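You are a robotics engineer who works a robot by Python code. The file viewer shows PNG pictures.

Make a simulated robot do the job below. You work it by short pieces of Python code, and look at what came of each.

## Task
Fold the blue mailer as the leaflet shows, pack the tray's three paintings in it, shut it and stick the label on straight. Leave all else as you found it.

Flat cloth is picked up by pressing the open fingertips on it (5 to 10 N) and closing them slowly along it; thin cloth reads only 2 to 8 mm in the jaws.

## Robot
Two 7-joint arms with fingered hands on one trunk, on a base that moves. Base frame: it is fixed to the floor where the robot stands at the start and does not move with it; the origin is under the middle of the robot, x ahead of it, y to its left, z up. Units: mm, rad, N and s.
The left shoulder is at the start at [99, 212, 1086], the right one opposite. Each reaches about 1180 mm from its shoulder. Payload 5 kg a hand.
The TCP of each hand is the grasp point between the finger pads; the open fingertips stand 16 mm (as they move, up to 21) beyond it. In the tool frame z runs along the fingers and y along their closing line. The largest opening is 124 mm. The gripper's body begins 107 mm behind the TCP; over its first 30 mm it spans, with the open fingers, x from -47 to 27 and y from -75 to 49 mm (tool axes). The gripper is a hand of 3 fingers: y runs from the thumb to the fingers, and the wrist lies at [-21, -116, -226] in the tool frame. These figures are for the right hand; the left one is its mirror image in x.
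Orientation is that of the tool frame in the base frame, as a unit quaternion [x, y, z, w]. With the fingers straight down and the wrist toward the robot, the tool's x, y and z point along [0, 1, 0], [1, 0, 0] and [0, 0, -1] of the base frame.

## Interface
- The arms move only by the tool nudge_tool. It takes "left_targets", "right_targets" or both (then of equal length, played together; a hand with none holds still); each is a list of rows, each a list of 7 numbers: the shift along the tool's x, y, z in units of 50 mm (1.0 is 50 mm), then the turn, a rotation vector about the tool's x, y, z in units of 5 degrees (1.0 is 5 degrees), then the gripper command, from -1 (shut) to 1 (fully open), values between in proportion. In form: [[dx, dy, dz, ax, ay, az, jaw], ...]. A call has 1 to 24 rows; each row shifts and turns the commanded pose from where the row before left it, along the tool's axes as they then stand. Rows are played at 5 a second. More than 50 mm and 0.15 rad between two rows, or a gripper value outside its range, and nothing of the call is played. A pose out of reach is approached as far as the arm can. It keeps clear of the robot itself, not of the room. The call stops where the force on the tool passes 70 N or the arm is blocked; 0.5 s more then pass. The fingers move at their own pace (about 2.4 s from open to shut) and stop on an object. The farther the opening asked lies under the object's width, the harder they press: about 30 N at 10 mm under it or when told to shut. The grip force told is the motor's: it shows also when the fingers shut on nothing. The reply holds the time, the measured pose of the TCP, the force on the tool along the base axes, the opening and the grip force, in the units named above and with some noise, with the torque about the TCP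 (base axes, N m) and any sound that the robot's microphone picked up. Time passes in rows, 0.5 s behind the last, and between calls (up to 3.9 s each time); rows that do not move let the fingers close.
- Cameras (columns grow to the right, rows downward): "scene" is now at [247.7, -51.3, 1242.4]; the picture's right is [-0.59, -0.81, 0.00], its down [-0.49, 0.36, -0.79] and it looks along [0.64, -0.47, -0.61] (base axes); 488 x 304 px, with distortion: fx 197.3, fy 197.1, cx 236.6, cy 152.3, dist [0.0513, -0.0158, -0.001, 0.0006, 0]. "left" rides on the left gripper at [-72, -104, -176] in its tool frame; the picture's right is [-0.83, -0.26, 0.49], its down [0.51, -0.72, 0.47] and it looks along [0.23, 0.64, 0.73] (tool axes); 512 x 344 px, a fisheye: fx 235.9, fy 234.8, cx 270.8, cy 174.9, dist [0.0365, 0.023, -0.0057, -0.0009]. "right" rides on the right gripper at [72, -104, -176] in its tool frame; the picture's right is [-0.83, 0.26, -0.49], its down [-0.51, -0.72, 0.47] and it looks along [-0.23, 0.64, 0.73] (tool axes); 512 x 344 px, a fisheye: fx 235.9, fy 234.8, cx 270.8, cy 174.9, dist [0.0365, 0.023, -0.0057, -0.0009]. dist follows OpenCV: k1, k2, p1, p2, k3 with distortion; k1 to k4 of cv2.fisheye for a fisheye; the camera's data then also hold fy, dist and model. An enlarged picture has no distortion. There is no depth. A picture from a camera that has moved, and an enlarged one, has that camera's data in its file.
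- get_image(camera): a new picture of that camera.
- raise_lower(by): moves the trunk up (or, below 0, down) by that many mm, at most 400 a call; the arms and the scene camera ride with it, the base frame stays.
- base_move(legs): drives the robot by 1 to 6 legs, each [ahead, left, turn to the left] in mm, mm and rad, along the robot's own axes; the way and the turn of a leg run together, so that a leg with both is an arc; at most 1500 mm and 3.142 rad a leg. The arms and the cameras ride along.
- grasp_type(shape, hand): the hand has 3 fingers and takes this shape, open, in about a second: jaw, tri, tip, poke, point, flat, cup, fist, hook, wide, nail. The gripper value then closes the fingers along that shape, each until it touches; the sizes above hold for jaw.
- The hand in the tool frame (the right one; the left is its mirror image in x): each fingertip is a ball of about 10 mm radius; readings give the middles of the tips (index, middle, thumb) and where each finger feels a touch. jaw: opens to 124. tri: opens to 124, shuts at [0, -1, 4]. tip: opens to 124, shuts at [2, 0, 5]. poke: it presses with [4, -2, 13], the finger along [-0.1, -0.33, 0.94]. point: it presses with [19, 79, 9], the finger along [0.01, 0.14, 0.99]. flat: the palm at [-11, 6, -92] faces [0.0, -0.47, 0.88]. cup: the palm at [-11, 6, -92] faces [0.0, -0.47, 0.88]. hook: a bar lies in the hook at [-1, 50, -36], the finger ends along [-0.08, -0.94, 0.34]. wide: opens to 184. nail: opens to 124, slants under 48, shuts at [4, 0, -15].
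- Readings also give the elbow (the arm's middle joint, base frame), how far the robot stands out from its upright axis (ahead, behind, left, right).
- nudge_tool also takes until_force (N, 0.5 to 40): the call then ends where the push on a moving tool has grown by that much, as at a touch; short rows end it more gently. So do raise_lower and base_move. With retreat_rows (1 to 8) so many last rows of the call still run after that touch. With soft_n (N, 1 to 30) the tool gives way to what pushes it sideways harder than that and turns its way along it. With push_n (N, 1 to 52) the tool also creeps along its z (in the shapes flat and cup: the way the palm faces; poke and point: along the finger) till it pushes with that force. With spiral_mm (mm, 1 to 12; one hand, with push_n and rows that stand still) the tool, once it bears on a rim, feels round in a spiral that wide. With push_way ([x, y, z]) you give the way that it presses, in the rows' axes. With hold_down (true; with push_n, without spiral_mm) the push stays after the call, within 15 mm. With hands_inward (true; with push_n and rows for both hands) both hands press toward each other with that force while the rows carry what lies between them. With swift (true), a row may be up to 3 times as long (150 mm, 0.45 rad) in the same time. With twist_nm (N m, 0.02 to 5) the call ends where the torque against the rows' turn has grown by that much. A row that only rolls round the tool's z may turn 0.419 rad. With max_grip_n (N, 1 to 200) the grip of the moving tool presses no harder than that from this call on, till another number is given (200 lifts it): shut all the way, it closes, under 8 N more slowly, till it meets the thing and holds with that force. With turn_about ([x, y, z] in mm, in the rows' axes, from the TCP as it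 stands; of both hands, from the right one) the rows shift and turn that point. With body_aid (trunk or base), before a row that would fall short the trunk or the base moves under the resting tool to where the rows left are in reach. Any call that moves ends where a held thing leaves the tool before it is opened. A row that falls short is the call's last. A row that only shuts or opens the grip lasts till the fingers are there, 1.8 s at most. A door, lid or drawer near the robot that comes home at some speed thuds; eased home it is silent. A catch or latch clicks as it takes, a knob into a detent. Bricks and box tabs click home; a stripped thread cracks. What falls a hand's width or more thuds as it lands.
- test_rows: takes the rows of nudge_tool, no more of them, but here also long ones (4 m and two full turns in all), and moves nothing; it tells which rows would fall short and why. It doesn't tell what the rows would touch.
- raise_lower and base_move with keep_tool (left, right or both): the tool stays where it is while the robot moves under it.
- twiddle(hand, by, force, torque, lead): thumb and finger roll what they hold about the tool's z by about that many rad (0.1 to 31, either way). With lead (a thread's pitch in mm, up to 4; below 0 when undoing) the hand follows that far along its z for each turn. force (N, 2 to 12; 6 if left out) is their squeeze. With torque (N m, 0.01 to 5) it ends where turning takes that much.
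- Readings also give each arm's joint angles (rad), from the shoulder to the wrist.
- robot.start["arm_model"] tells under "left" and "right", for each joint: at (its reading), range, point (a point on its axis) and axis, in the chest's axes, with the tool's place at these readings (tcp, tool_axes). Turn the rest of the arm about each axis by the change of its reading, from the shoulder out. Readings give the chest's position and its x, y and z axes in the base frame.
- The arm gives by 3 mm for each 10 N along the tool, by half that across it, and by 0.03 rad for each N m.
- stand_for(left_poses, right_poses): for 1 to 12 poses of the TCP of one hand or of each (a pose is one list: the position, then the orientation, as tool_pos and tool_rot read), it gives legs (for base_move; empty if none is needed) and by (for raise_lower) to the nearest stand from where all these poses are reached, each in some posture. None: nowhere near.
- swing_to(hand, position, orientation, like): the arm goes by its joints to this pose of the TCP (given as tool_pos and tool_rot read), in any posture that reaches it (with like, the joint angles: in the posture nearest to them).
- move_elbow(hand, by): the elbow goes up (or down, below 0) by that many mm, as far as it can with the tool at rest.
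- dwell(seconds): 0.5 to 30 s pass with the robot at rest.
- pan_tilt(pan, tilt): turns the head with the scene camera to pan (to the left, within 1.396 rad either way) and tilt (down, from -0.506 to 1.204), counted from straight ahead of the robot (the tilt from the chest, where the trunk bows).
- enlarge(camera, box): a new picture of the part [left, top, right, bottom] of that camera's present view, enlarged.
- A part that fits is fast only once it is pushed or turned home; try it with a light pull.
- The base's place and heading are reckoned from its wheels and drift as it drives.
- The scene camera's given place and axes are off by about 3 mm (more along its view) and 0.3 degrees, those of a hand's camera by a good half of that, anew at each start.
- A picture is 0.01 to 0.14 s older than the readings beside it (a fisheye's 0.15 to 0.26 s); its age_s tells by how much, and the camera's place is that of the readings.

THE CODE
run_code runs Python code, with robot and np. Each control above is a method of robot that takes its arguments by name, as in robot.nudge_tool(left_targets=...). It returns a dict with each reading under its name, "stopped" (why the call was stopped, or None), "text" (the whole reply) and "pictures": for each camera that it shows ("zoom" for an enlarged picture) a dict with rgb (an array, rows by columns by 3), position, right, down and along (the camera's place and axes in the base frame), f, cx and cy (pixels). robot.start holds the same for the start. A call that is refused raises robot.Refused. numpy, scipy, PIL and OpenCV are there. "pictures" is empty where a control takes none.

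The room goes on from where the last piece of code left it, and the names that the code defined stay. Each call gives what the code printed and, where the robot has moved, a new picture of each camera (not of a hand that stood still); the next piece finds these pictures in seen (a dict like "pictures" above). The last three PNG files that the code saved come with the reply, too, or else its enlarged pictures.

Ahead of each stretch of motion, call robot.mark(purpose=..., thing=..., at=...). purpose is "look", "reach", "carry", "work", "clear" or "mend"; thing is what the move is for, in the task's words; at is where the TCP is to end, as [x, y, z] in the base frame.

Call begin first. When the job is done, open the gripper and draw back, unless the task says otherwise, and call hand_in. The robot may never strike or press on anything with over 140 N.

Request:
begin()

```text
The code runs in /workdir/runs/start0.
time: 0.0
left_tool_pos: [600.3, -30.0, 1034.4]
left_tool_rot: [0.708, 0.707, 0.0, 0.001]
left_ft_force: [0.7, -0.2, 0.4]
left_wrist_torque: [0.01, 0.01, 0.03]
left_grip_width: 123.8
left_grip_force: 0.2
left_shape: jaw
left_fingertips: [[-8.1, 70.8, 4.6], [15.4, 71.7, 4.7], [-0.4, -71.9, 2.5]]
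left_joint angles: [2.166, 0.461, -1.094, 2.215, 1.127, -2.011, 1.504]
left_elbow: [542.8, 398.6, 1088.3]
right_tool_pos: [554.0, -654.2, 934.2]
right_tool_rot: [0.707, 0.707, 0.001, 0.0]
right_ft_force: [0.1, -0.2, 0.1]
right_wrist_torque: [0.0, -0.02, 0.01]
right_grip_width: 123.8
right_grip_force: 0.0
right_shape: jaw
right_fingertips: [[9.5, 71.4, 3.2], [-16.4, 72.6, 5.0], [0.1, -72.1, 1.4]]
right_joint angles: [1.155, 2.086, -0.771, 1.943, 1.936, -0.609, -0.003]
right_elbow: [14.4, -640.1, 1284.2]
trunk travel left (down, up): [-275.0, 288.0]
robot x, y, heading: [0.5, 0.4, -0.005]
stands out: [696.0, 297.0, 482.0, 747.0]
chest position: [83.4, -0.5, 1096.6]
chest axes: [[0.8074, 0.0, -0.59], [0.0, 1.0, 0.0], [0.59, 0.0, 0.8074]]
head pan, tilt: [-0.634, 0.653]
at 0 s; pictures: scene, right, left
```

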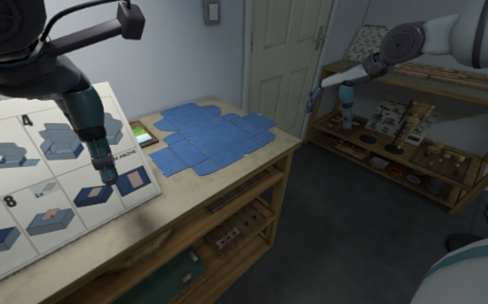

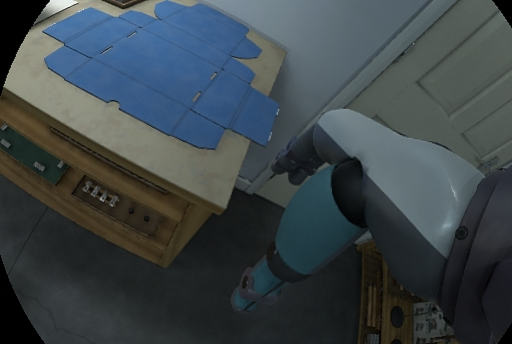

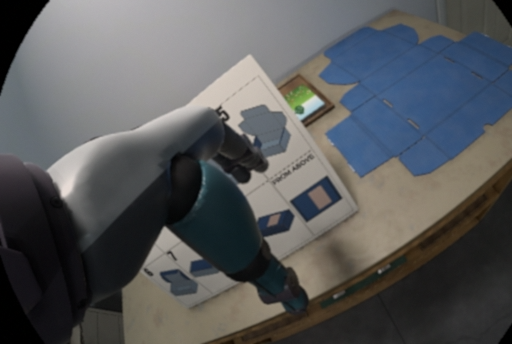

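```python
import json, cv2
from PIL import Image
print(robot.start.keys())
for k,v in robot.start.items():
    if k not in ('pictures','text'): print(k, v)
for c,p in robot.start['pictures'].items():
    print(c,{k:v for k,v in p.items() if k!='rgb'})
r=robot.enlarge(camera='scene', box=[0,80,170,290]); Image.fromarray(r['pictures']['zoom']['rgb']).save('a.png')
print(r['text']); print(r['pictures']['zoom']['rgb'].shape)
r=robot.enlarge(camera='scene', box=[120,80,310,200]); Image.fromarray(r['pictures']['zoom']['rgb']).save('b.png')
```

```text
dict_keys(['stopped', 'text', 'time', 'left_tool_pos', 'left_tool_rot', 'left_ft_force', 'left_wrist_torque', 'left_grip_width', 'left_grip_force', 'left_shape', 'left_fingertips', 'left_joint angles', 'left_elbow', 'right_tool_pos', 'right_tool_rot', 'right_ft_force', 'right_wrist_torque', 'right_grip_width', 'right_grip_force', 'right_shape', 'right_fingertips', 'right_joint angles', 'right_elbow', 'trunk travel left (down, up)', 'robot x, y, heading', 'stands out', 'chest position', 'chest axes', 'head pan, tilt', 'pictures', 'arm_model'])
stopped None
time 0.0
left_tool_pos [600.3, -30.0, 1034.4]
left_tool_rot [0.708, 0.707, 0.0, 0.001]
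left_ft_force [0.7, -0.2, 0.4]
left_wrist_torque [0.01, 0.01, 0.03]
left_grip_width 123.8
left_grip_force 0.2
left_shape jaw
left_fingertips [[-8.1, 70.8, 4.6], [15.4, 71.7, 4.7], [-0.4, -71.9, 2.5]]
left_joint angles [2.166, 0.461, -1.094, 2.215, 1.127, -2.011, 1.504]
left_elbow [542.8, 398.6, 1088.3]
right_tool_pos [554.0, -654.2, 934.2]
right_tool_rot [0.707, 0.707, 0.001, 0.0]
right_ft_force [0.1, -0.2, 0.1]
right_wrist_torque [0.0, -0.02, 0.01]
right_grip_width 123.8
right_grip_force 0.0
right_shape jaw
right_fingertips [[9.5, 71.4, 3.2], [-16.4, 72.6, 5.0], [0.1, -72.1, 1.4]]
right_joint angles [1.155, 2.086, -0.771, 1.943, 1.936, -0.609, -0.003]
right_elbow [14.4, -640.1, 1284.2]
trunk travel left (down, up) [-275.0, 288.0]
robot x, y, heading [0.5, 0.4, -0.005]
stands out [696.0, 297.0, 482.0, 747.0]
chest position [83.4, -0.5, 1096.6]
chest axes [[0.8074, 0.0, -0.59], [0.0, 1.0, 0.0], [0.59, 0.0, 0.8074]]
head pan, tilt [-0.634, 0.653]
arm_model {'left': {'at': [2.16508, 0.45989, -1.09362, 2.21412, 1.12836, -2.0101, 1.50517], 'range': [[-1.15192, 2.96706], [-0.40143, 2.56563], [-2.56563, 2.56563], [0.03491, 2.51327], [-2.86234, 2.86234], [-2.00713, 2.00713], [-3.00197, 3.00197]], 'point': [[20.0, 127.9, 0.0], [20.0, 211.7, 0.0], [126.5, 275.4, 72.0], [377.7, 395.5, 261.6], [345.4, 263.5, 314.5], [228.4, -7.7, 368.5], [281.0, -7.7, 352.6]], 'axis': [[0.0, -1.0, 0.0], [-0.56, 0.0, 0.8285], [-0.7424, -0.4439, -0.5018], [0.6663, -0.4115, -0.6218], [0.3898, 0.9031, -0.1801], [-0.2891, -0.0657, -0.955], [-0.9571, -0.0001, 0.2897]], 'slides': [False, False, False, False, False, False, False], 'tcp': [454.9, -29.1, 254.8], 'tool_axes': [[-0.0001, 1.0, 0.0], [0.8074, 0.0, 0.59], [0.59, 0.0, -0.8074]]}, 'right': {'at': [1.15541, 2.08584, -0.77074, 1.94325, 1.93557, -0.60947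, -0.00419], 'range': [[-1.15192, 2.96706], [-0.40143, 2.56563], [-2.56563, 2.56563], [0.03491, 2.51327], [-2.86234, 2.86234], [-2.00713, 2.00713], [-3.00197, 3.00197]], 'point': [[20.0, -128.0, 0.0], [20.0, -211.7, 0.0], [-44.7, -336.6, 28.5], [-165.3, -640.4, 109.9], [-35.0, -674.4, 165.9], [250.3, -675.3, 259.3], [303.0, -675.3, 243.4]], 'axis': [[0.0, -1.0, 0.0], [-0.4036, 0.0, -0.915], [-0.4507, -0.8703, 0.1988], [-0.29, 0.3533, 0.8894], [0.9504, -0.003, 0.3111], [-0.0018, -1.0, -0.0043], [0.9574, -0.0004, -0.2889]], 'slides': [False, False, False, False, False, False, False], 'tcp': [477.0, -654.1, 145.7], 'tool_axes': [[0.0005, 1.0, 0.0003], [0.8069, -0.0006, 0.5907], [0.5907, -0.0001, -0.8069]]}}
scene {'position': array([ 247.7,  -51.3, 1242.4]), 'right': array([-0.5916, -0.8062,  0.    ]), 'down': array([-0.4901,  0.3597, -0.794 ]), 'along': array([ 0.6401, -0.4697, -0.608 ]), 'f': 197.3, 'cx': 236.6, 'cy': 152.3, 'fy': 197.1, 'dist': array([ 0.0513, -0.0158, -0.001 ,  0.0006,  0.    ]), 'model': 'radial', 'age_s': 0.021}
right {'position': array([ 449.4, -580.9, 1109. ]), 'right': array([ 0.2625, -0.8299,  0.4923]), 'down': array([-0.7207, -0.5078, -0.4719]), 'along': array([ 0.6417, -0.2309, -0.7314]), 'f': 235.9, 'cx': 270.8, 'cy': 174.9, 'fy': 234.8, 'dist': array([ 0.0365,  0.023 , -0.0057, -0.0009]), 'model': 'fisheye', 'age_s': 0.17}
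left {'position': array([ 497.1, -101.2, 1210.5]), 'right': array([-0.2606, -0.8311, -0.4911]), 'down': array([-0.7218,  0.5057, -0.4726]), 'along': array([ 0.6411,  0.2313, -0.7318]), 'f': 235.9, 'cx': 270.8, 'cy': 174.9, 'fy': 234.8, 'dist': array([ 0.0365,  0.023 , -0.0057, -0.0009]), 'model': 'fisheye', 'age_s': 0.23}
1.49 times; it has an f, cx and cy of its own
(308, 488, 3)
at 0 s; pictures: a.png, b.png
```

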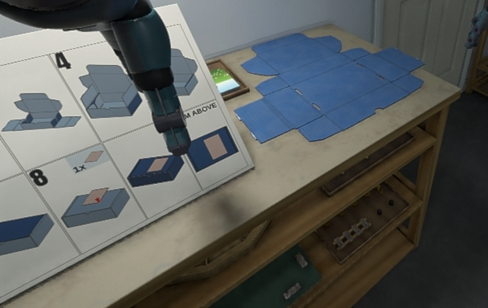

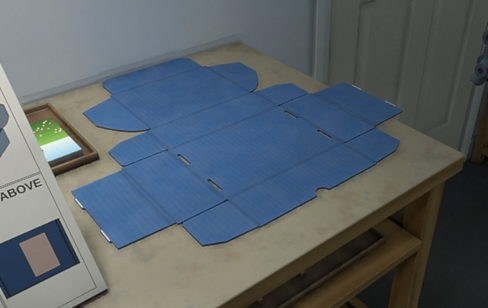

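```python
robot.mark(purpose='look', thing='leaflet', at=robot.start['left_tool_pos'])
r=robot.pan_tilt(pan=0.15, tilt=0.3)
print(r['text'])
r=robot.get_image(camera='scene')
Image.fromarray(r['pictures']['scene']['rgb']).resize((976,608),Image.LANCZOS).save('a.png')
```

```text
time: 1.5
left_tool_pos: [600.3, -30.0, 1034.4]
left_tool_rot: [0.708, 0.707, 0.0, 0.001]
left_ft_force: [0.6, 0.6, -0.3]
left_wrist_torque: [0.0, -0.01, -0.03]
left_grip_width: 123.8
left_grip_force: 0.0
left_shape: jaw
left_fingertips: [[-8.1, 70.8, 4.6], [15.4, 71.7, 4.7], [-0.4, -71.9, 2.5]]
left_joint angles: [2.166, 0.461, -1.094, 2.215, 1.127, -2.011, 1.504]
left_elbow: [541.1, 398.7, 1085.2]
right_tool_pos: [554.0, -654.2, 934.2]
right_tool_rot: [0.707, 0.707, 0.001, 0.0]
right_ft_force: [-0.4, 0.1, 0.6]
right_wrist_torque: [0.0, 0.0, 0.02]
right_grip_width: 123.8
right_grip_force: 0.0
right_shape: jaw
right_fingertips: [[9.5, 71.4, 3.2], [-16.4, 72.6, 5.0], [0.1, -72.1, 1.4]]
right_joint angles: [1.155, 2.086, -0.771, 1.943, 1.936, -0.609, -0.003]
right_elbow: [14.4, -640.1, 1284.2]
trunk travel left (down, up): [-275.0, 288.0]
robot x, y, heading: [0.5, 0.4, -0.005]
stands out: [696.0, 297.0, 482.0, 747.0]
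chest position: [83.4, -0.5, 1096.6]
chest axes: [[0.8074, 0.0, -0.59], [0.0, 1.0, 0.0], [0.59, 0.0, 0.8074]]
head pan, tilt: [0.148, 0.3]
at 2 s; pictures: scene, a.png
```

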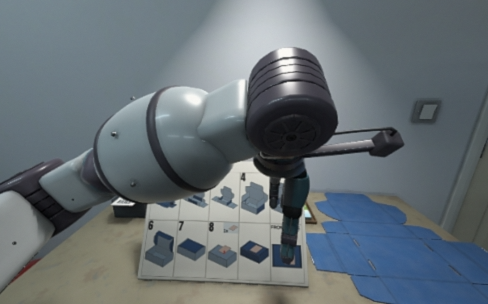

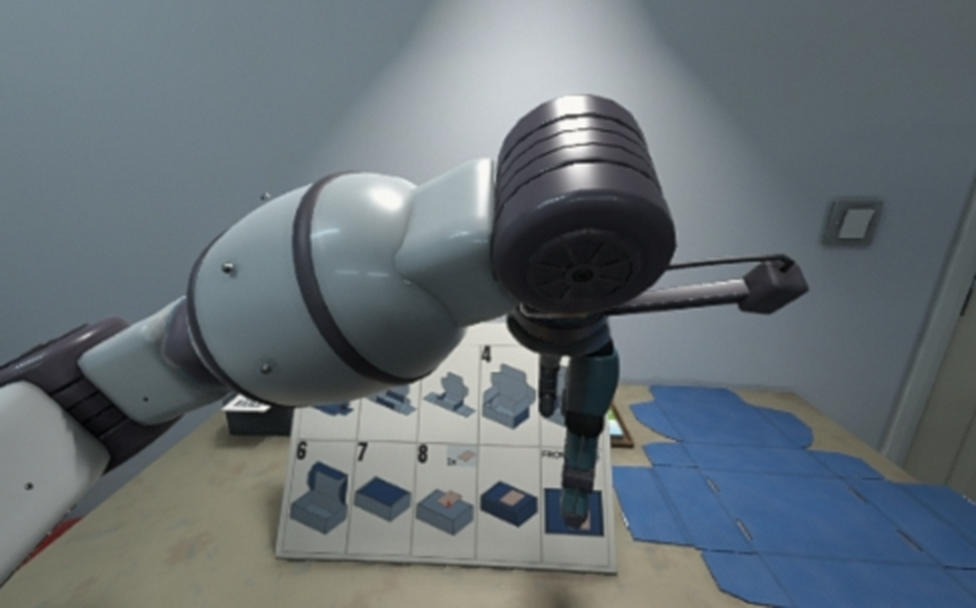

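```python
from scipy.spatial.transform import Rotation as Rot
np.set_printoptions(precision=3, suppress=True, linewidth=160)
def ray(p,u,v):
    fy=p.get('fy',p['f']); K=np.array([[p['f'],0,p['cx']],[0,fy,p['cy']],[0,0,1]],float)
    pt=np.array([[[u,v]]],float); d=p.get('dist'); m=p.get('model')
    if d is None or m is None: x,y=(u-p['cx'])/p['f'],(v-p['cy'])/fy
    elif m=='fisheye':
        xd,yd=(u-p['cx'])/p['f'],(v-p['cy'])/fy
        td=np.hypot(xd,yd); t=td
        for i in range(20):
            t=td/(1+d[0]*t**2+d[1]*t**4+d[2]*t**6+d[3]*t**8)
        s=np.sin(t)/max(td,1e-9)
        r=np.array(p['right'])*xd*s+np.array(p['down'])*yd*s+np.array(p['along'])*np.cos(t)
        return r/np.linalg.norm(r)
    else: x,y=cv2.undistortPoints(pt,K,np.array(d,float))[0,0]
    r=np.array(p['right'])*x+np.array(p['down'])*y+np.array(p['along'])
    return r/np.linalg.norm(r)
def proj(p,X):
    X=np.atleast_2d(np.array(X,float))-np.array(p['position'])
    c=np.stack([X@np.array(p['right']),X@np.array(p['down']),X@np.array(p['along'])],1)
    fy=p.get('fy',p['f']); d=p.get('dist'); m=p.get('model')
    if m=='fisheye':
        rr=np.hypot(c[:,0],c[:,1]); t=np.arctan2(rr,c[:,2])
        td=t*(1+d[0]*t**2+d[1]*t**4+d[2]*t**6+d[3]*t**8)
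        x=c[:,0]/np.maximum(rr,1e-9)*td; y=c[:,1]/np.maximum(rr,1e-9)*td
    else:
        x=c[:,0]/c[:,2]; y=c[:,1]/c[:,2]
        if m is not None and d is not None:
            r2=x*x+y*y; k=1+d[0]*r2+d[1]*r2*r2+d[4]*r2**3
            x,y=x*k+2*d[2]*x*y+d[3]*(r2+2*x*x), y*k+d[2]*(r2+2*y*y)+2*d[3]*x*y
    return np.stack([x*p['f']+p['cx'],y*fy+p['cy']],1)
def onz(p,u,v,z):
    r=ray(p,u,v); o=np.array(p['position']); return o+r*(z-o[2])/r[2]
def tri(obs):
    A=np.zeros((3,3));b=np.zeros(3)
    for p,u,v in obs:
        r=ray(p,u,v); M=np.eye(3)-np.outer(r,r); A+=M; b+=M@np.array(p['position'])
    X=np.linalg.solve(A,b)
    return X,[float(np.linalg.norm(np.cross(X-np.array(p['position']),ray(p,u,v)))) for p,u,v in obs]
def save(p,name,s=2):
    im=Image.fromarray(p['rgb']); im.resize((int(im.width*s),int(im.height*s)),Image.LANCZOS).save(name)
def zoom(cam,box,name=None,s=2):
    r=robot.enlarge(camera=cam,box=[int(b) for b in box]); p=r['pictures']['zoom']
    if name: save(p,name,s)
    return p
z1=zoom('scene',[135,190,225,280],'a.png')
z2=zoom('scene',[220,160,320,280],'b.png')
z3=zoom('left',[190,50,370,260],'c.png')
print({k:v for k,v in z3.items() if k!='rgb'}, z1['rgb'].shape, z3['rgb'].shape)
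```

```text
{'position': array([ 497.1, -101.2, 1210.5]), 'right': array([-0.261, -0.831, -0.491]), 'down': array([-0.722,  0.506, -0.473]), 'along': array([ 0.641,  0.231, -0.732]), 'f': 505.2, 'cx': 231.1, 'cy': 310.4, 'age_s': 0.219} (308, 488, 3) (512, 512, 3)
at 2 s; pictures: a.png, b.png, c.png
```

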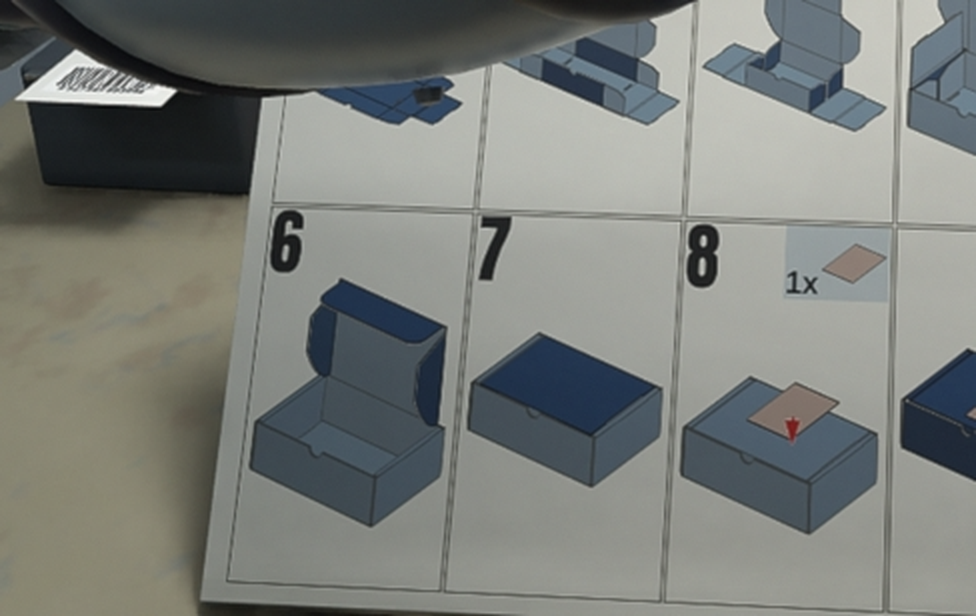

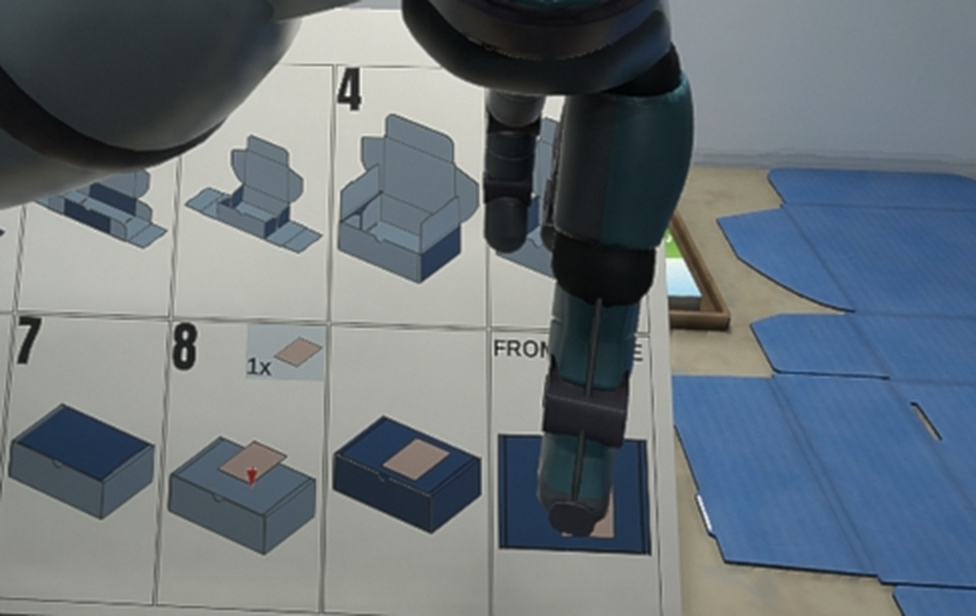

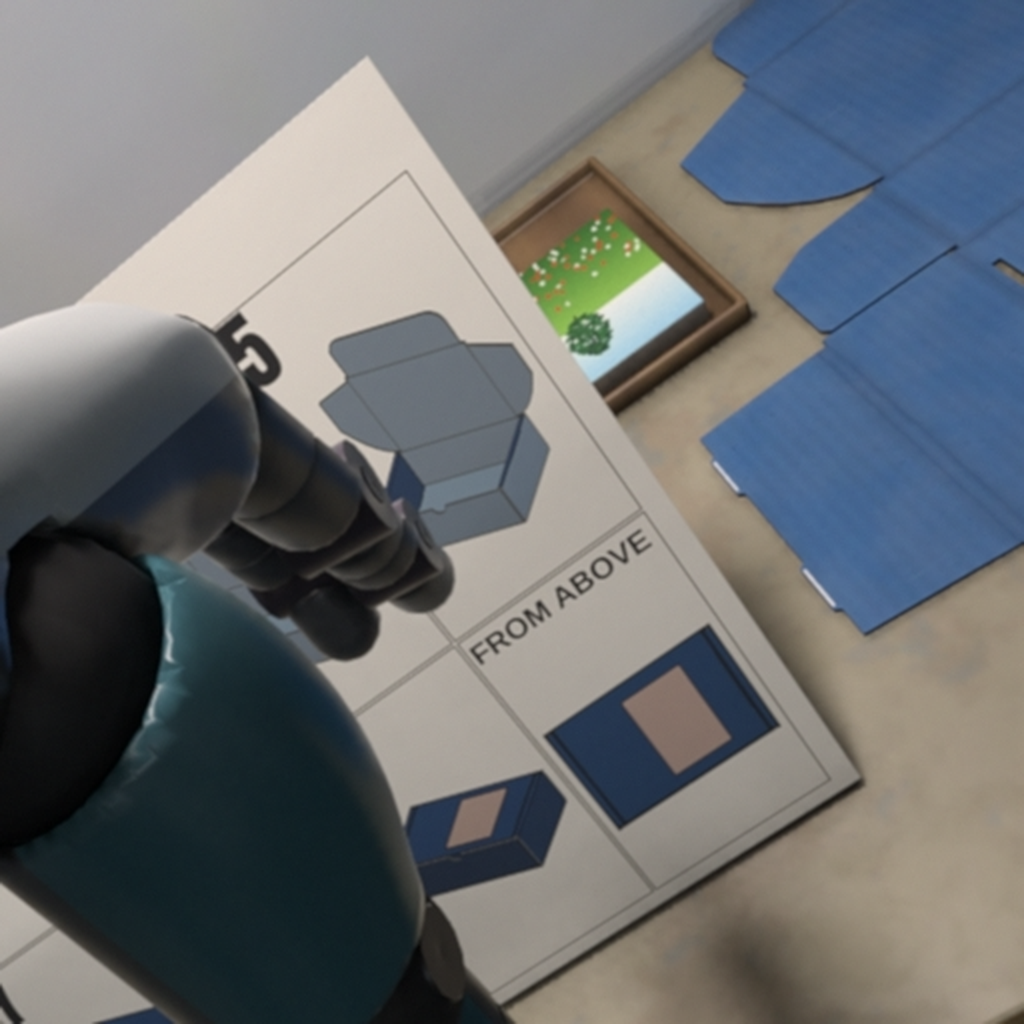

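```python
zs=zoom('scene',[295,185,488,304],'a.png')
zl=zoom('left',[310,10,512,200],'b.png')
zr=zoom('right',[30,0,290,170],'c.png')
for z in (zs,zl,zr): print({k:v for k,v in z.items() if k!='rgb'}, z['rgb'].shape)
```

```text
{'position': array([ 270.1,   13.7, 1274.5]), 'right': array([ 0.147, -0.989,  0.   ]), 'down': array([-0.293, -0.044, -0.955]), 'along': array([ 0.945,  0.141, -0.296]), 'f': 520.7, 'cx': -150.1, 'cy': -83.3, 'age_s': 0.043} (308, 488, 3)
{'position': array([ 497.1, -101.2, 1210.5]), 'right': array([-0.261, -0.831, -0.491]), 'down': array([-0.722,  0.506, -0.473]), 'along': array([ 0.641,  0.231, -0.732]), 'f': 222.7, 'cx': 34.2, 'cy': 477.4, 'age_s': 0.219} (512, 512, 3)
{'position': array([ 449.4, -580.9, 1109.1]), 'right': array([ 0.263, -0.83 ,  0.492]), 'down': array([-0.721, -0.508, -0.472]), 'along': array([ 0.642, -0.231, -0.731]), 'f': 228.4, 'cx': 489.6, 'cy': 489.6, 'age_s': 0.16} (512, 512, 3)
at 2 s; pictures: a.png, b.png, c.png
```

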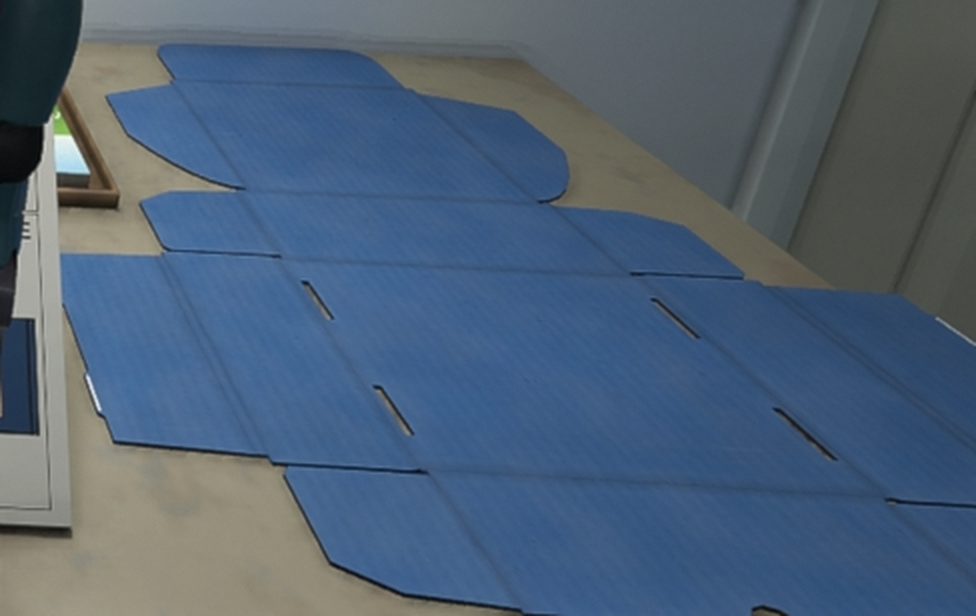

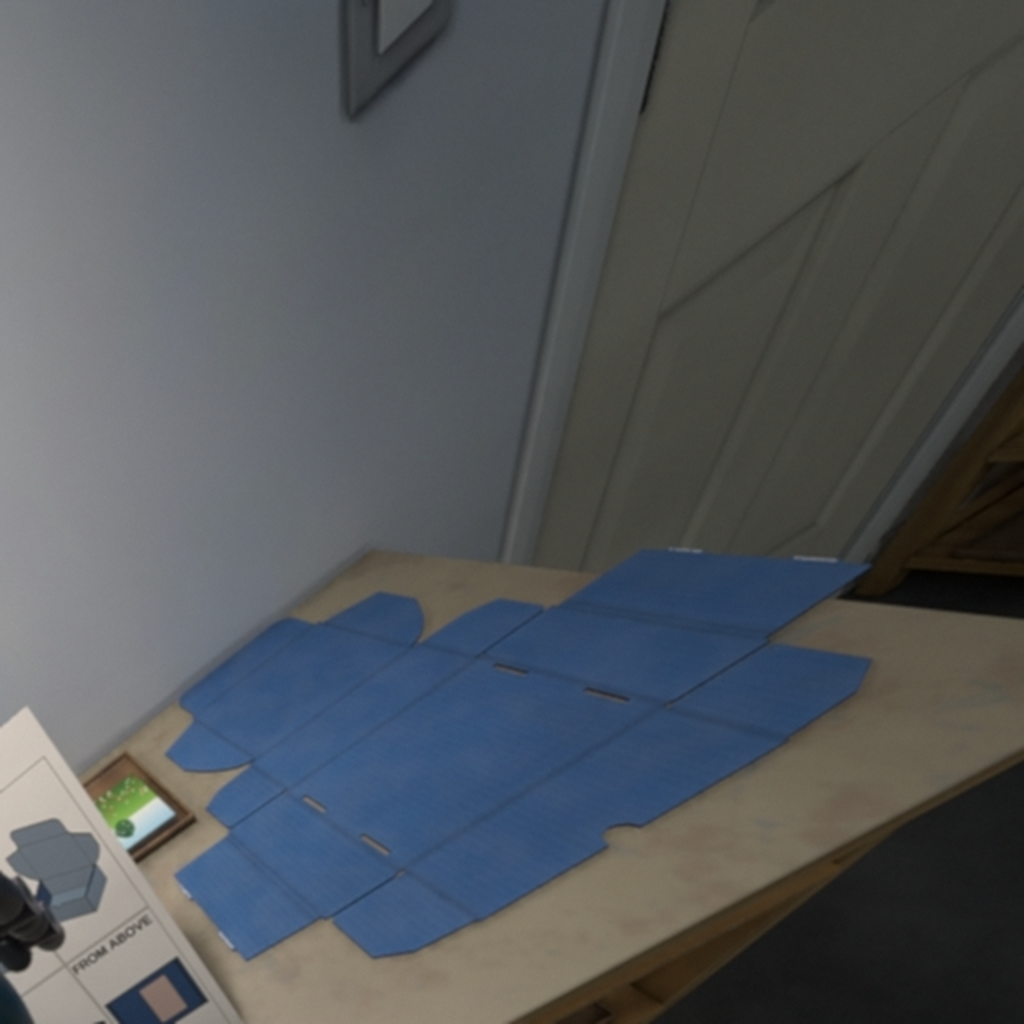

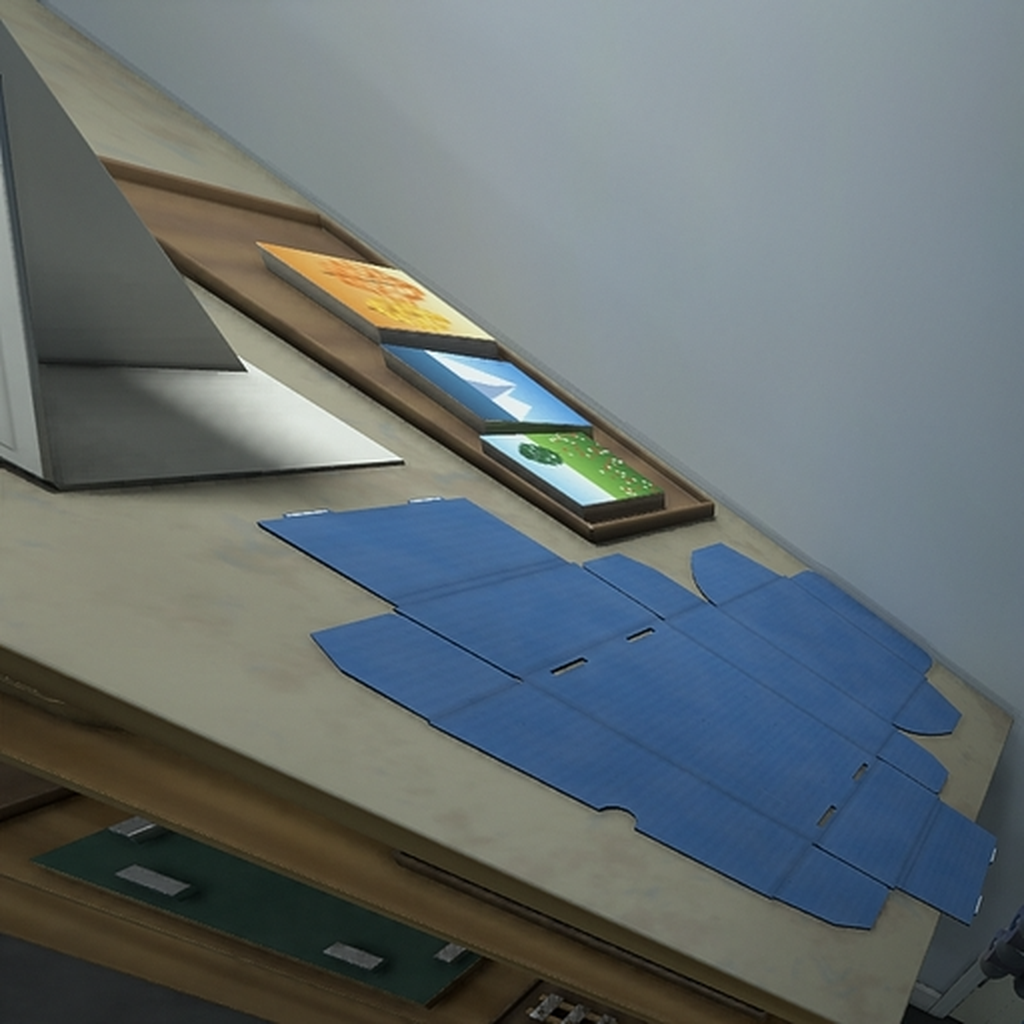

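```python
def h(p,u,v): return (p,u/2-0.25,v/2-0.25)
pts={'slotLN':[(394,410),(375,845),(569,666)],'slotLF':[(318,300),(315,805),(640,635)],'slotRN':[(805,434),(607,695),(827,816)],'slotRF':[(676,319),(510,670),(861,772)],'flapLN':[(113,441),(246,958),(258,523)],'tabcorner':[(522,57),(370,549),(1014,717)]}
for k,v in pts.items():
    X,e=tri([h(z,*uv) for z,uv in zip((zs,zl,zr),v)]); print(k,X,np.round(e,1))
```

```text
slotLN [ 756.647 -287.787  820.835] [2.6 3.7 1.4]
slotLF [ 836.614 -281.371  820.801] [2.8 3.7 1.4]
slotRN [ 771.402 -490.787  822.034] [3.7 4.3 0.9]
slotRF [ 852.982 -484.804  821.177] [3.6 4.3 0.8]
flapLN [ 717.02  -137.416  819.19 ] [3.5 5.6 2.6]
tabcorner [1182.573 -581.82   820.775] [4.5 4.6 0.1]
at 2 s; pictures: none, as the robot has not moved
```

```python
def topview(p,z,x0,x1,y0,y1,s=2.0,name=None,grid=50):
    # image: up = +x, left = +y
    W=int((y1-y0)*s);H=int((x1-x0)*s)
    jj,ii=np.meshgrid(np.arange(W),np.arange(H))
    X=np.stack([x1-ii/s,y1-jj/s,np.full(ii.shape,z,float)],-1).reshape(-1,3)
    uv=proj(p,X).reshape(H,W,2).astype(np.float32)
    im=cv2.remap(np.ascontiguousarray(p['rgb']),uv[...,0],uv[...,1],cv2.INTER_CUBIC)
    if grid:
        for x in np.arange(np.ceil(x0/grid)*grid,x1,grid):
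            i=int((x1-x)*s); cv2.line(im,(0,i),(12,i),(255,255,0),1); cv2.putText(im,str(int(x)),(14,i+4),0,0.4,(255,255,0),1)
            for y in np.arange(np.ceil(y0/grid)*grid,y1,grid):
                cv2.drawMarker(im,(int((y1-y)*s),i),(255,255,0),0,5,1)
        for y in np.arange(np.ceil(y0/grid)*grid,y1,grid):
            j=int((y1-y)*s); cv2.putText(im,str(int(y)),(j-15,12),0,0.4,(255,255,0),1)
    if name: Image.fromarray(im).save(name)
    return im
topview(zr,821,550,1250,-750,350,1.2,'a.png');
topview(zl,821,550,1250,-750,350,1.2,'b.png');
```

```text
at 2 s; pictures: a.png, b.png
```

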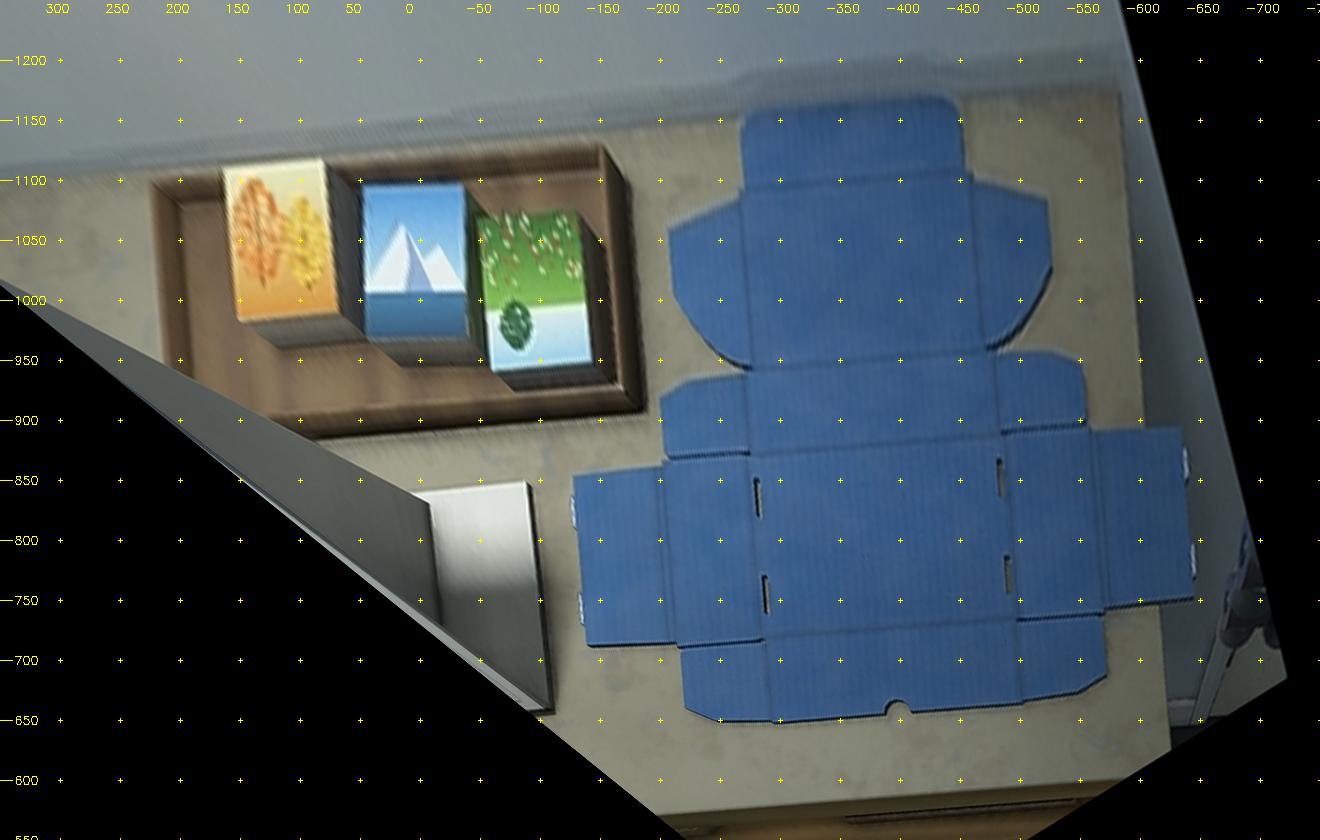

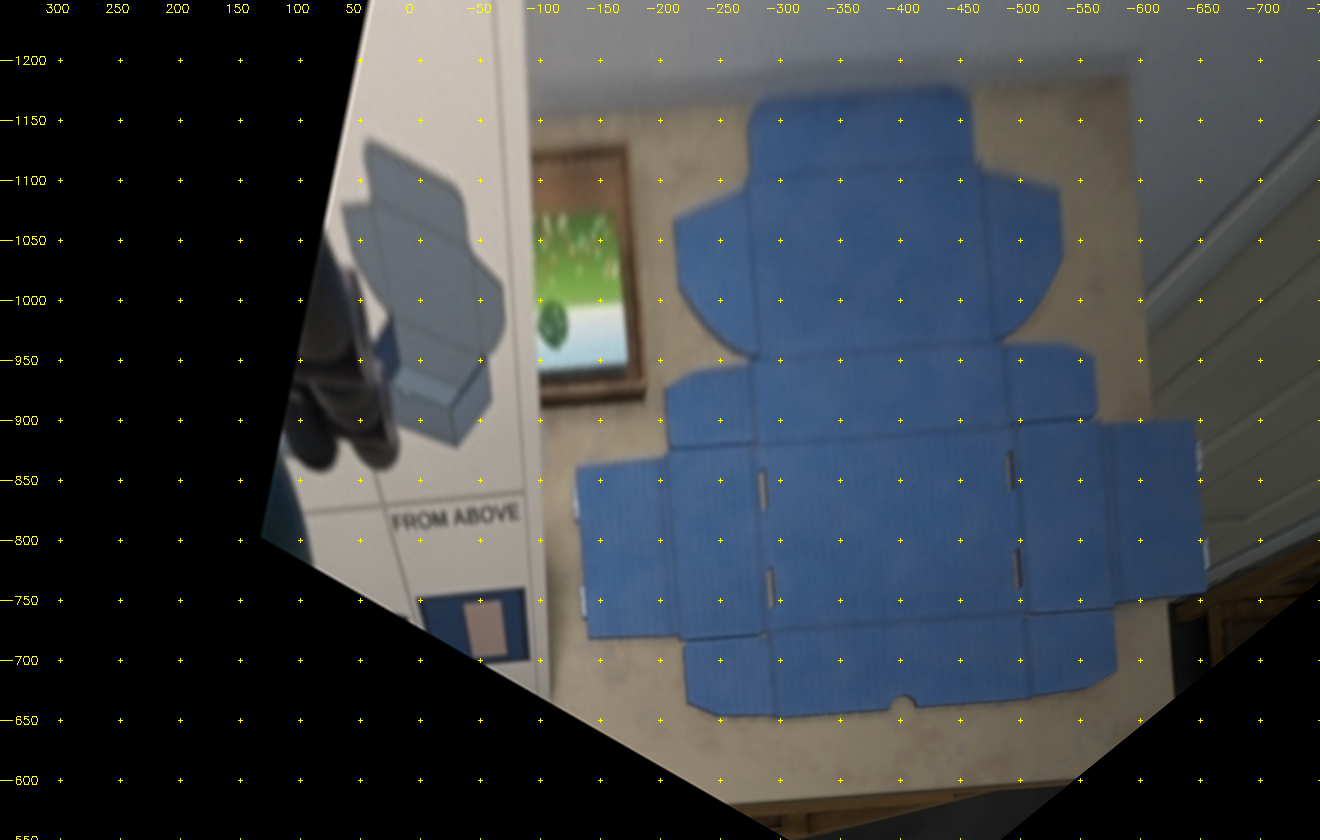

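```python
zoom('right',[40,10,130,100],'a.png')
zoom('right',[200,70,290,160],'b.png')
zoom('right',[150,0,270,70],'c.png')
AM=robot.start['arm_model']
def fk_chest(hand,q):
    m=AM[hand]; R=np.eye(3); t=np.zeros(3); pts=[]; axs=[]
    for i in range(7):
        a=np.array(m['axis'][i]); a=a/np.linalg.norm(a); p=np.array(m['point'][i])
        pts.append(R@p+t); axs.append(R@a)
        Ri=Rot.from_rotvec(a*(q[i]-m['at'][i])).as_matrix()
        t=t+R@(p-Ri@p); R=R@Ri
    return R@np.array(m['tcp'])+t, R@np.array(m['tool_axes']).T, np.array(pts), np.array(axs)
S=robot.start
for hd in ('left','right'):
    p,R,pts_,axs=fk_chest(hd,S[hd+'_joint angles']); C=np.array(S['chest axes']).T
    print(C@p+S['chest position'], C@R, (C@pts_.T).T+S['chest position'])
```

```text
[ 601.27   -28.799 1034.288] [[-0.001  1.     0.002]
 [ 1.     0.     0.002]
 [ 0.002  0.002 -1.   ]] [[  99.548  127.4   1084.8  ]
 [  99.548  211.2   1084.8  ]
 [ 227.95   275.043 1080.219]
 [ 542.497  395.486 1085.376]
 [ 547.601  263.455 1147.08 ]
 [ 484.954   -7.825 1259.495]
 [ 518.142   -7.737 1215.699]]
[ 554.469 -654.716  932.679] [[ 0.002  1.     0.001]
 [ 1.    -0.002  0.001]
 [ 0.001  0.001 -1.   ]] [[  99.548 -128.5   1084.8  ]
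 [  99.548 -212.2   1084.8  ]
 [  64.139 -337.089 1146.016]
 [  14.822 -640.869 1282.946]
 [ 153.035 -674.931 1251.213]
 [ 438.441 -675.963 1158.141]
 [ 471.606 -675.969 1114.207]]
at 2 s; pictures: a.png, b.png, c.png
```

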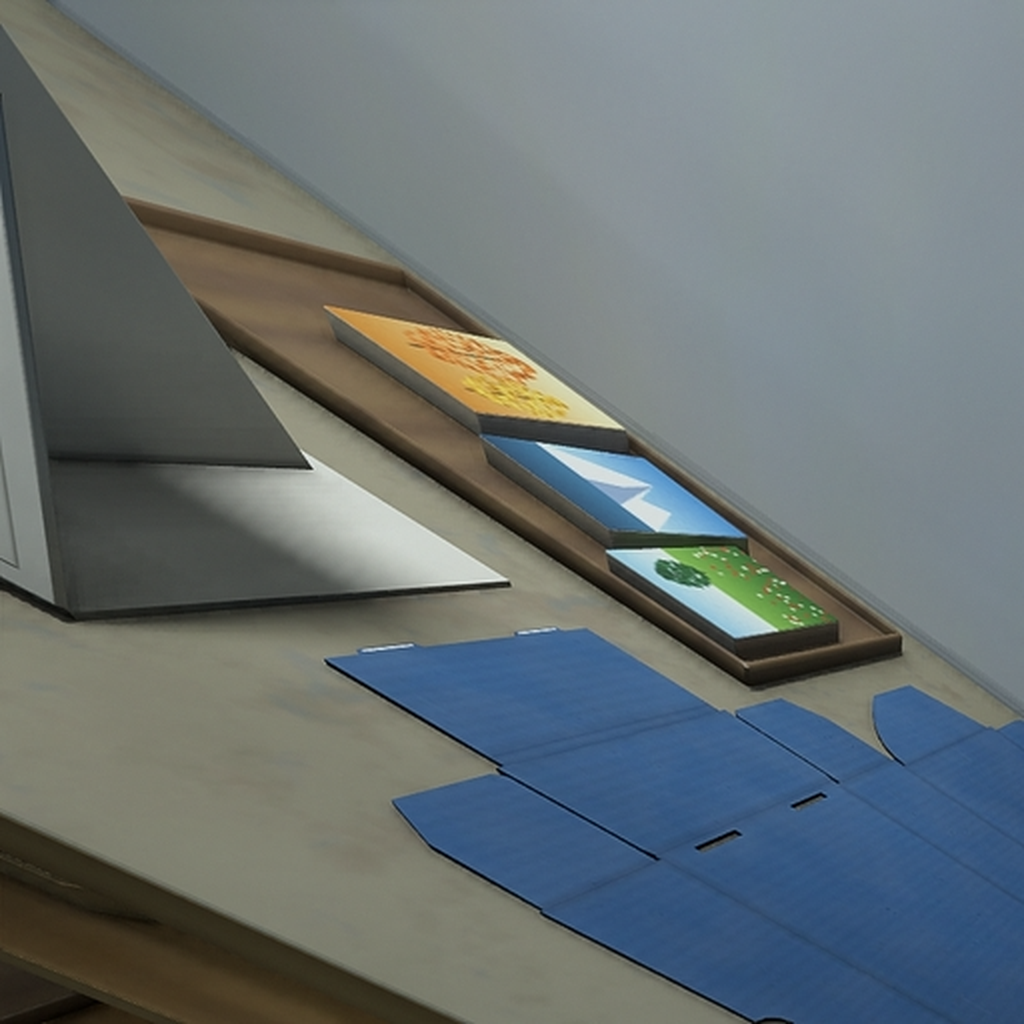

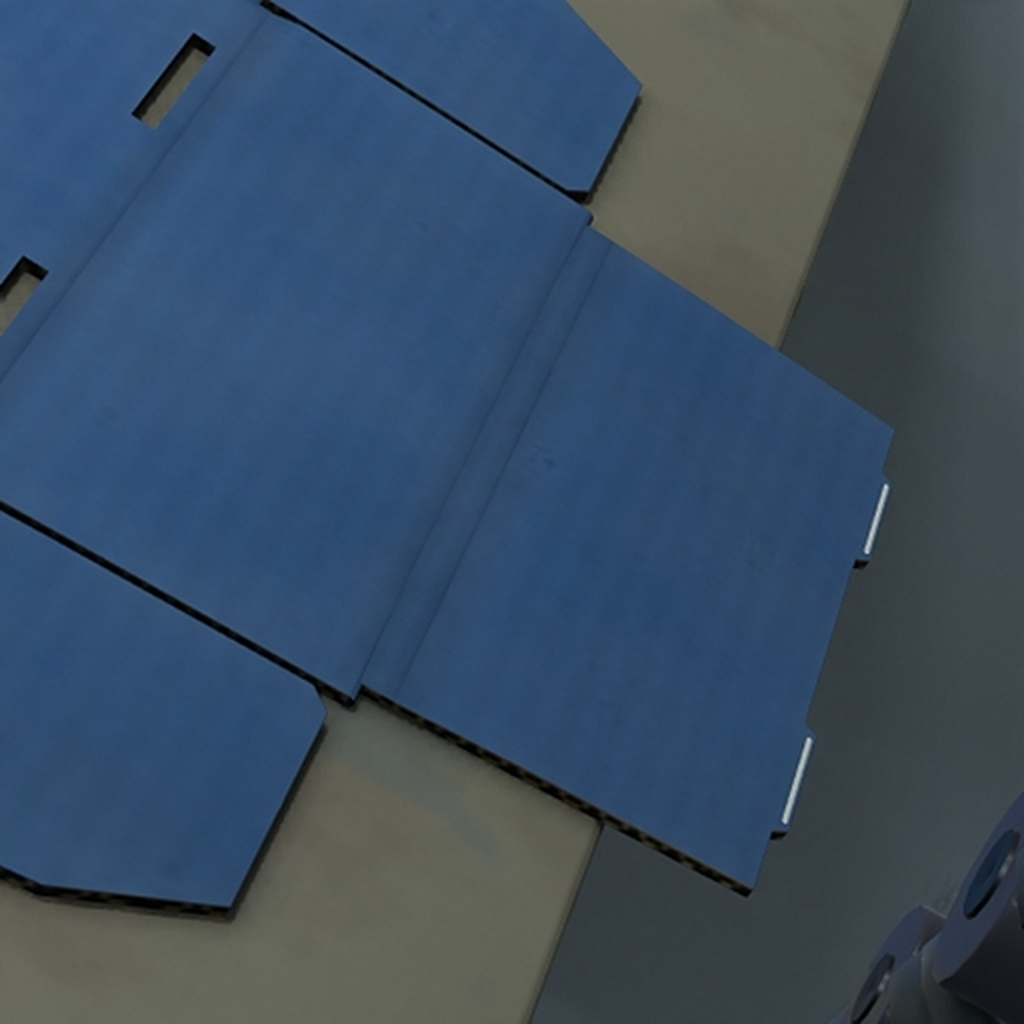

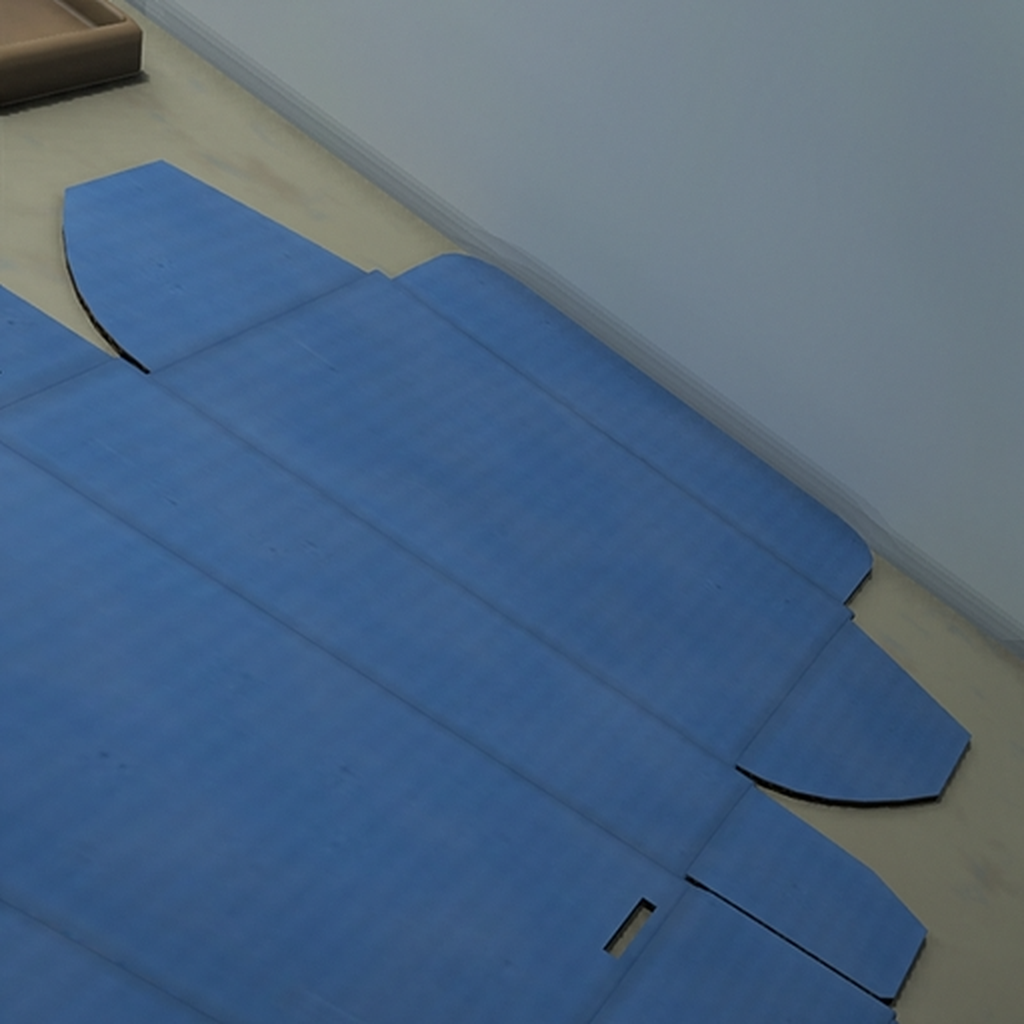

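```python
robot.mark(purpose='look', thing='leaflet', at=[600,-30,1234])
r=robot.raise_lower(by=200)
print(r['text'])
last=r
r=robot.get_image(camera='scene'); print({k:v for k,v in r['pictures']['scene'].items() if k!='rgb'})
```

```text
time: 4.5
left_tool_pos: [601.0, -29.5, 1233.9]
left_tool_rot: [0.707, 0.708, -0.001, -0.002]
left_ft_force: [0.6, -0.2, 0.7]
left_wrist_torque: [0.03, 0.01, -0.01]
left_grip_width: 123.8
left_grip_force: 0.2
left_shape: jaw
left_fingertips: [[-8.1, 70.8, 4.6], [15.4, 71.7, 4.7], [-0.4, -71.9, 2.5]]
left_joint angles: [1.888, 0.44, -1.049, 2.128, 1.056, -2.011, 1.395]
left_elbow: [508.5, 386.6, 1260.5]
right_tool_pos: [554.9, -654.9, 1133.1]
right_tool_rot: [0.707, 0.707, 0.001, 0.0]
right_ft_force: [0.3, 0.2, 0.6]
right_wrist_torque: [0.0, 0.0, 0.0]
right_grip_width: 123.8
right_grip_force: 0.0
right_shape: jaw
right_fingertips: [[9.5, 71.4, 3.2], [-16.4, 72.6, 5.0], [0.1, -72.1, 1.4]]
right_joint angles: [1.058, 1.916, -0.737, 1.878, 1.758, -0.794, 0.094]
right_elbow: [-0.9, -671.3, 1409.2]
trunk travel left (down, up): [-475.0, 88.0]
robot x, y, heading: [0.6, 0.4, -0.005]
stands out: [697.0, 260.0, 474.0, 769.0]
chest position: [44.6, 0.6, 1290.2]
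chest axes: [[0.9188, 0.0001, -0.3946], [-0.0001, 1.0, 0.0], [0.3946, 0.0, 0.9188]]
head pan, tilt: [0.148, 0.3]
{'position': array([ 210.4,   13.8, 1485.6]), 'right': array([ 0.148, -0.989, -0.   ]), 'down': array([-0.293, -0.044, -0.955]), 'along': array([ 0.945,  0.141, -0.297]), 'f': 197.3, 'cx': 236.6, 'cy': 152.3, 'fy': 197.1, 'dist': array([ 0.051, -0.016, -0.001,  0.001,  0.   ]), 'model': 'radial', 'age_s': 0.044}
at 5 s; pictures: scene, right, left
```

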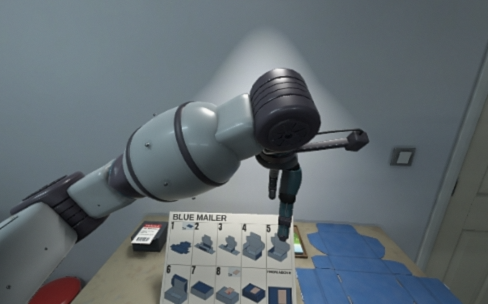

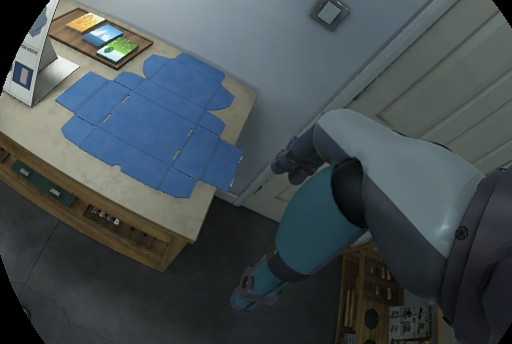

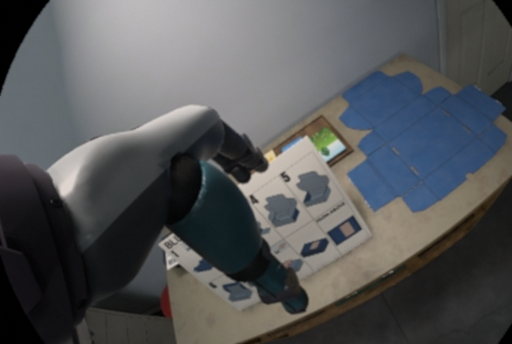

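```python
zA=zoom('scene',[162,208,243,266],'a.png',2.5)
zB=zoom('scene',[215,212,300,266],'b.png',2.5)
zC=zoom('scene',[110,205,190,260],'c.png',2.5)
```

```text
at 5 s; pictures: a.png, b.png, c.png
```

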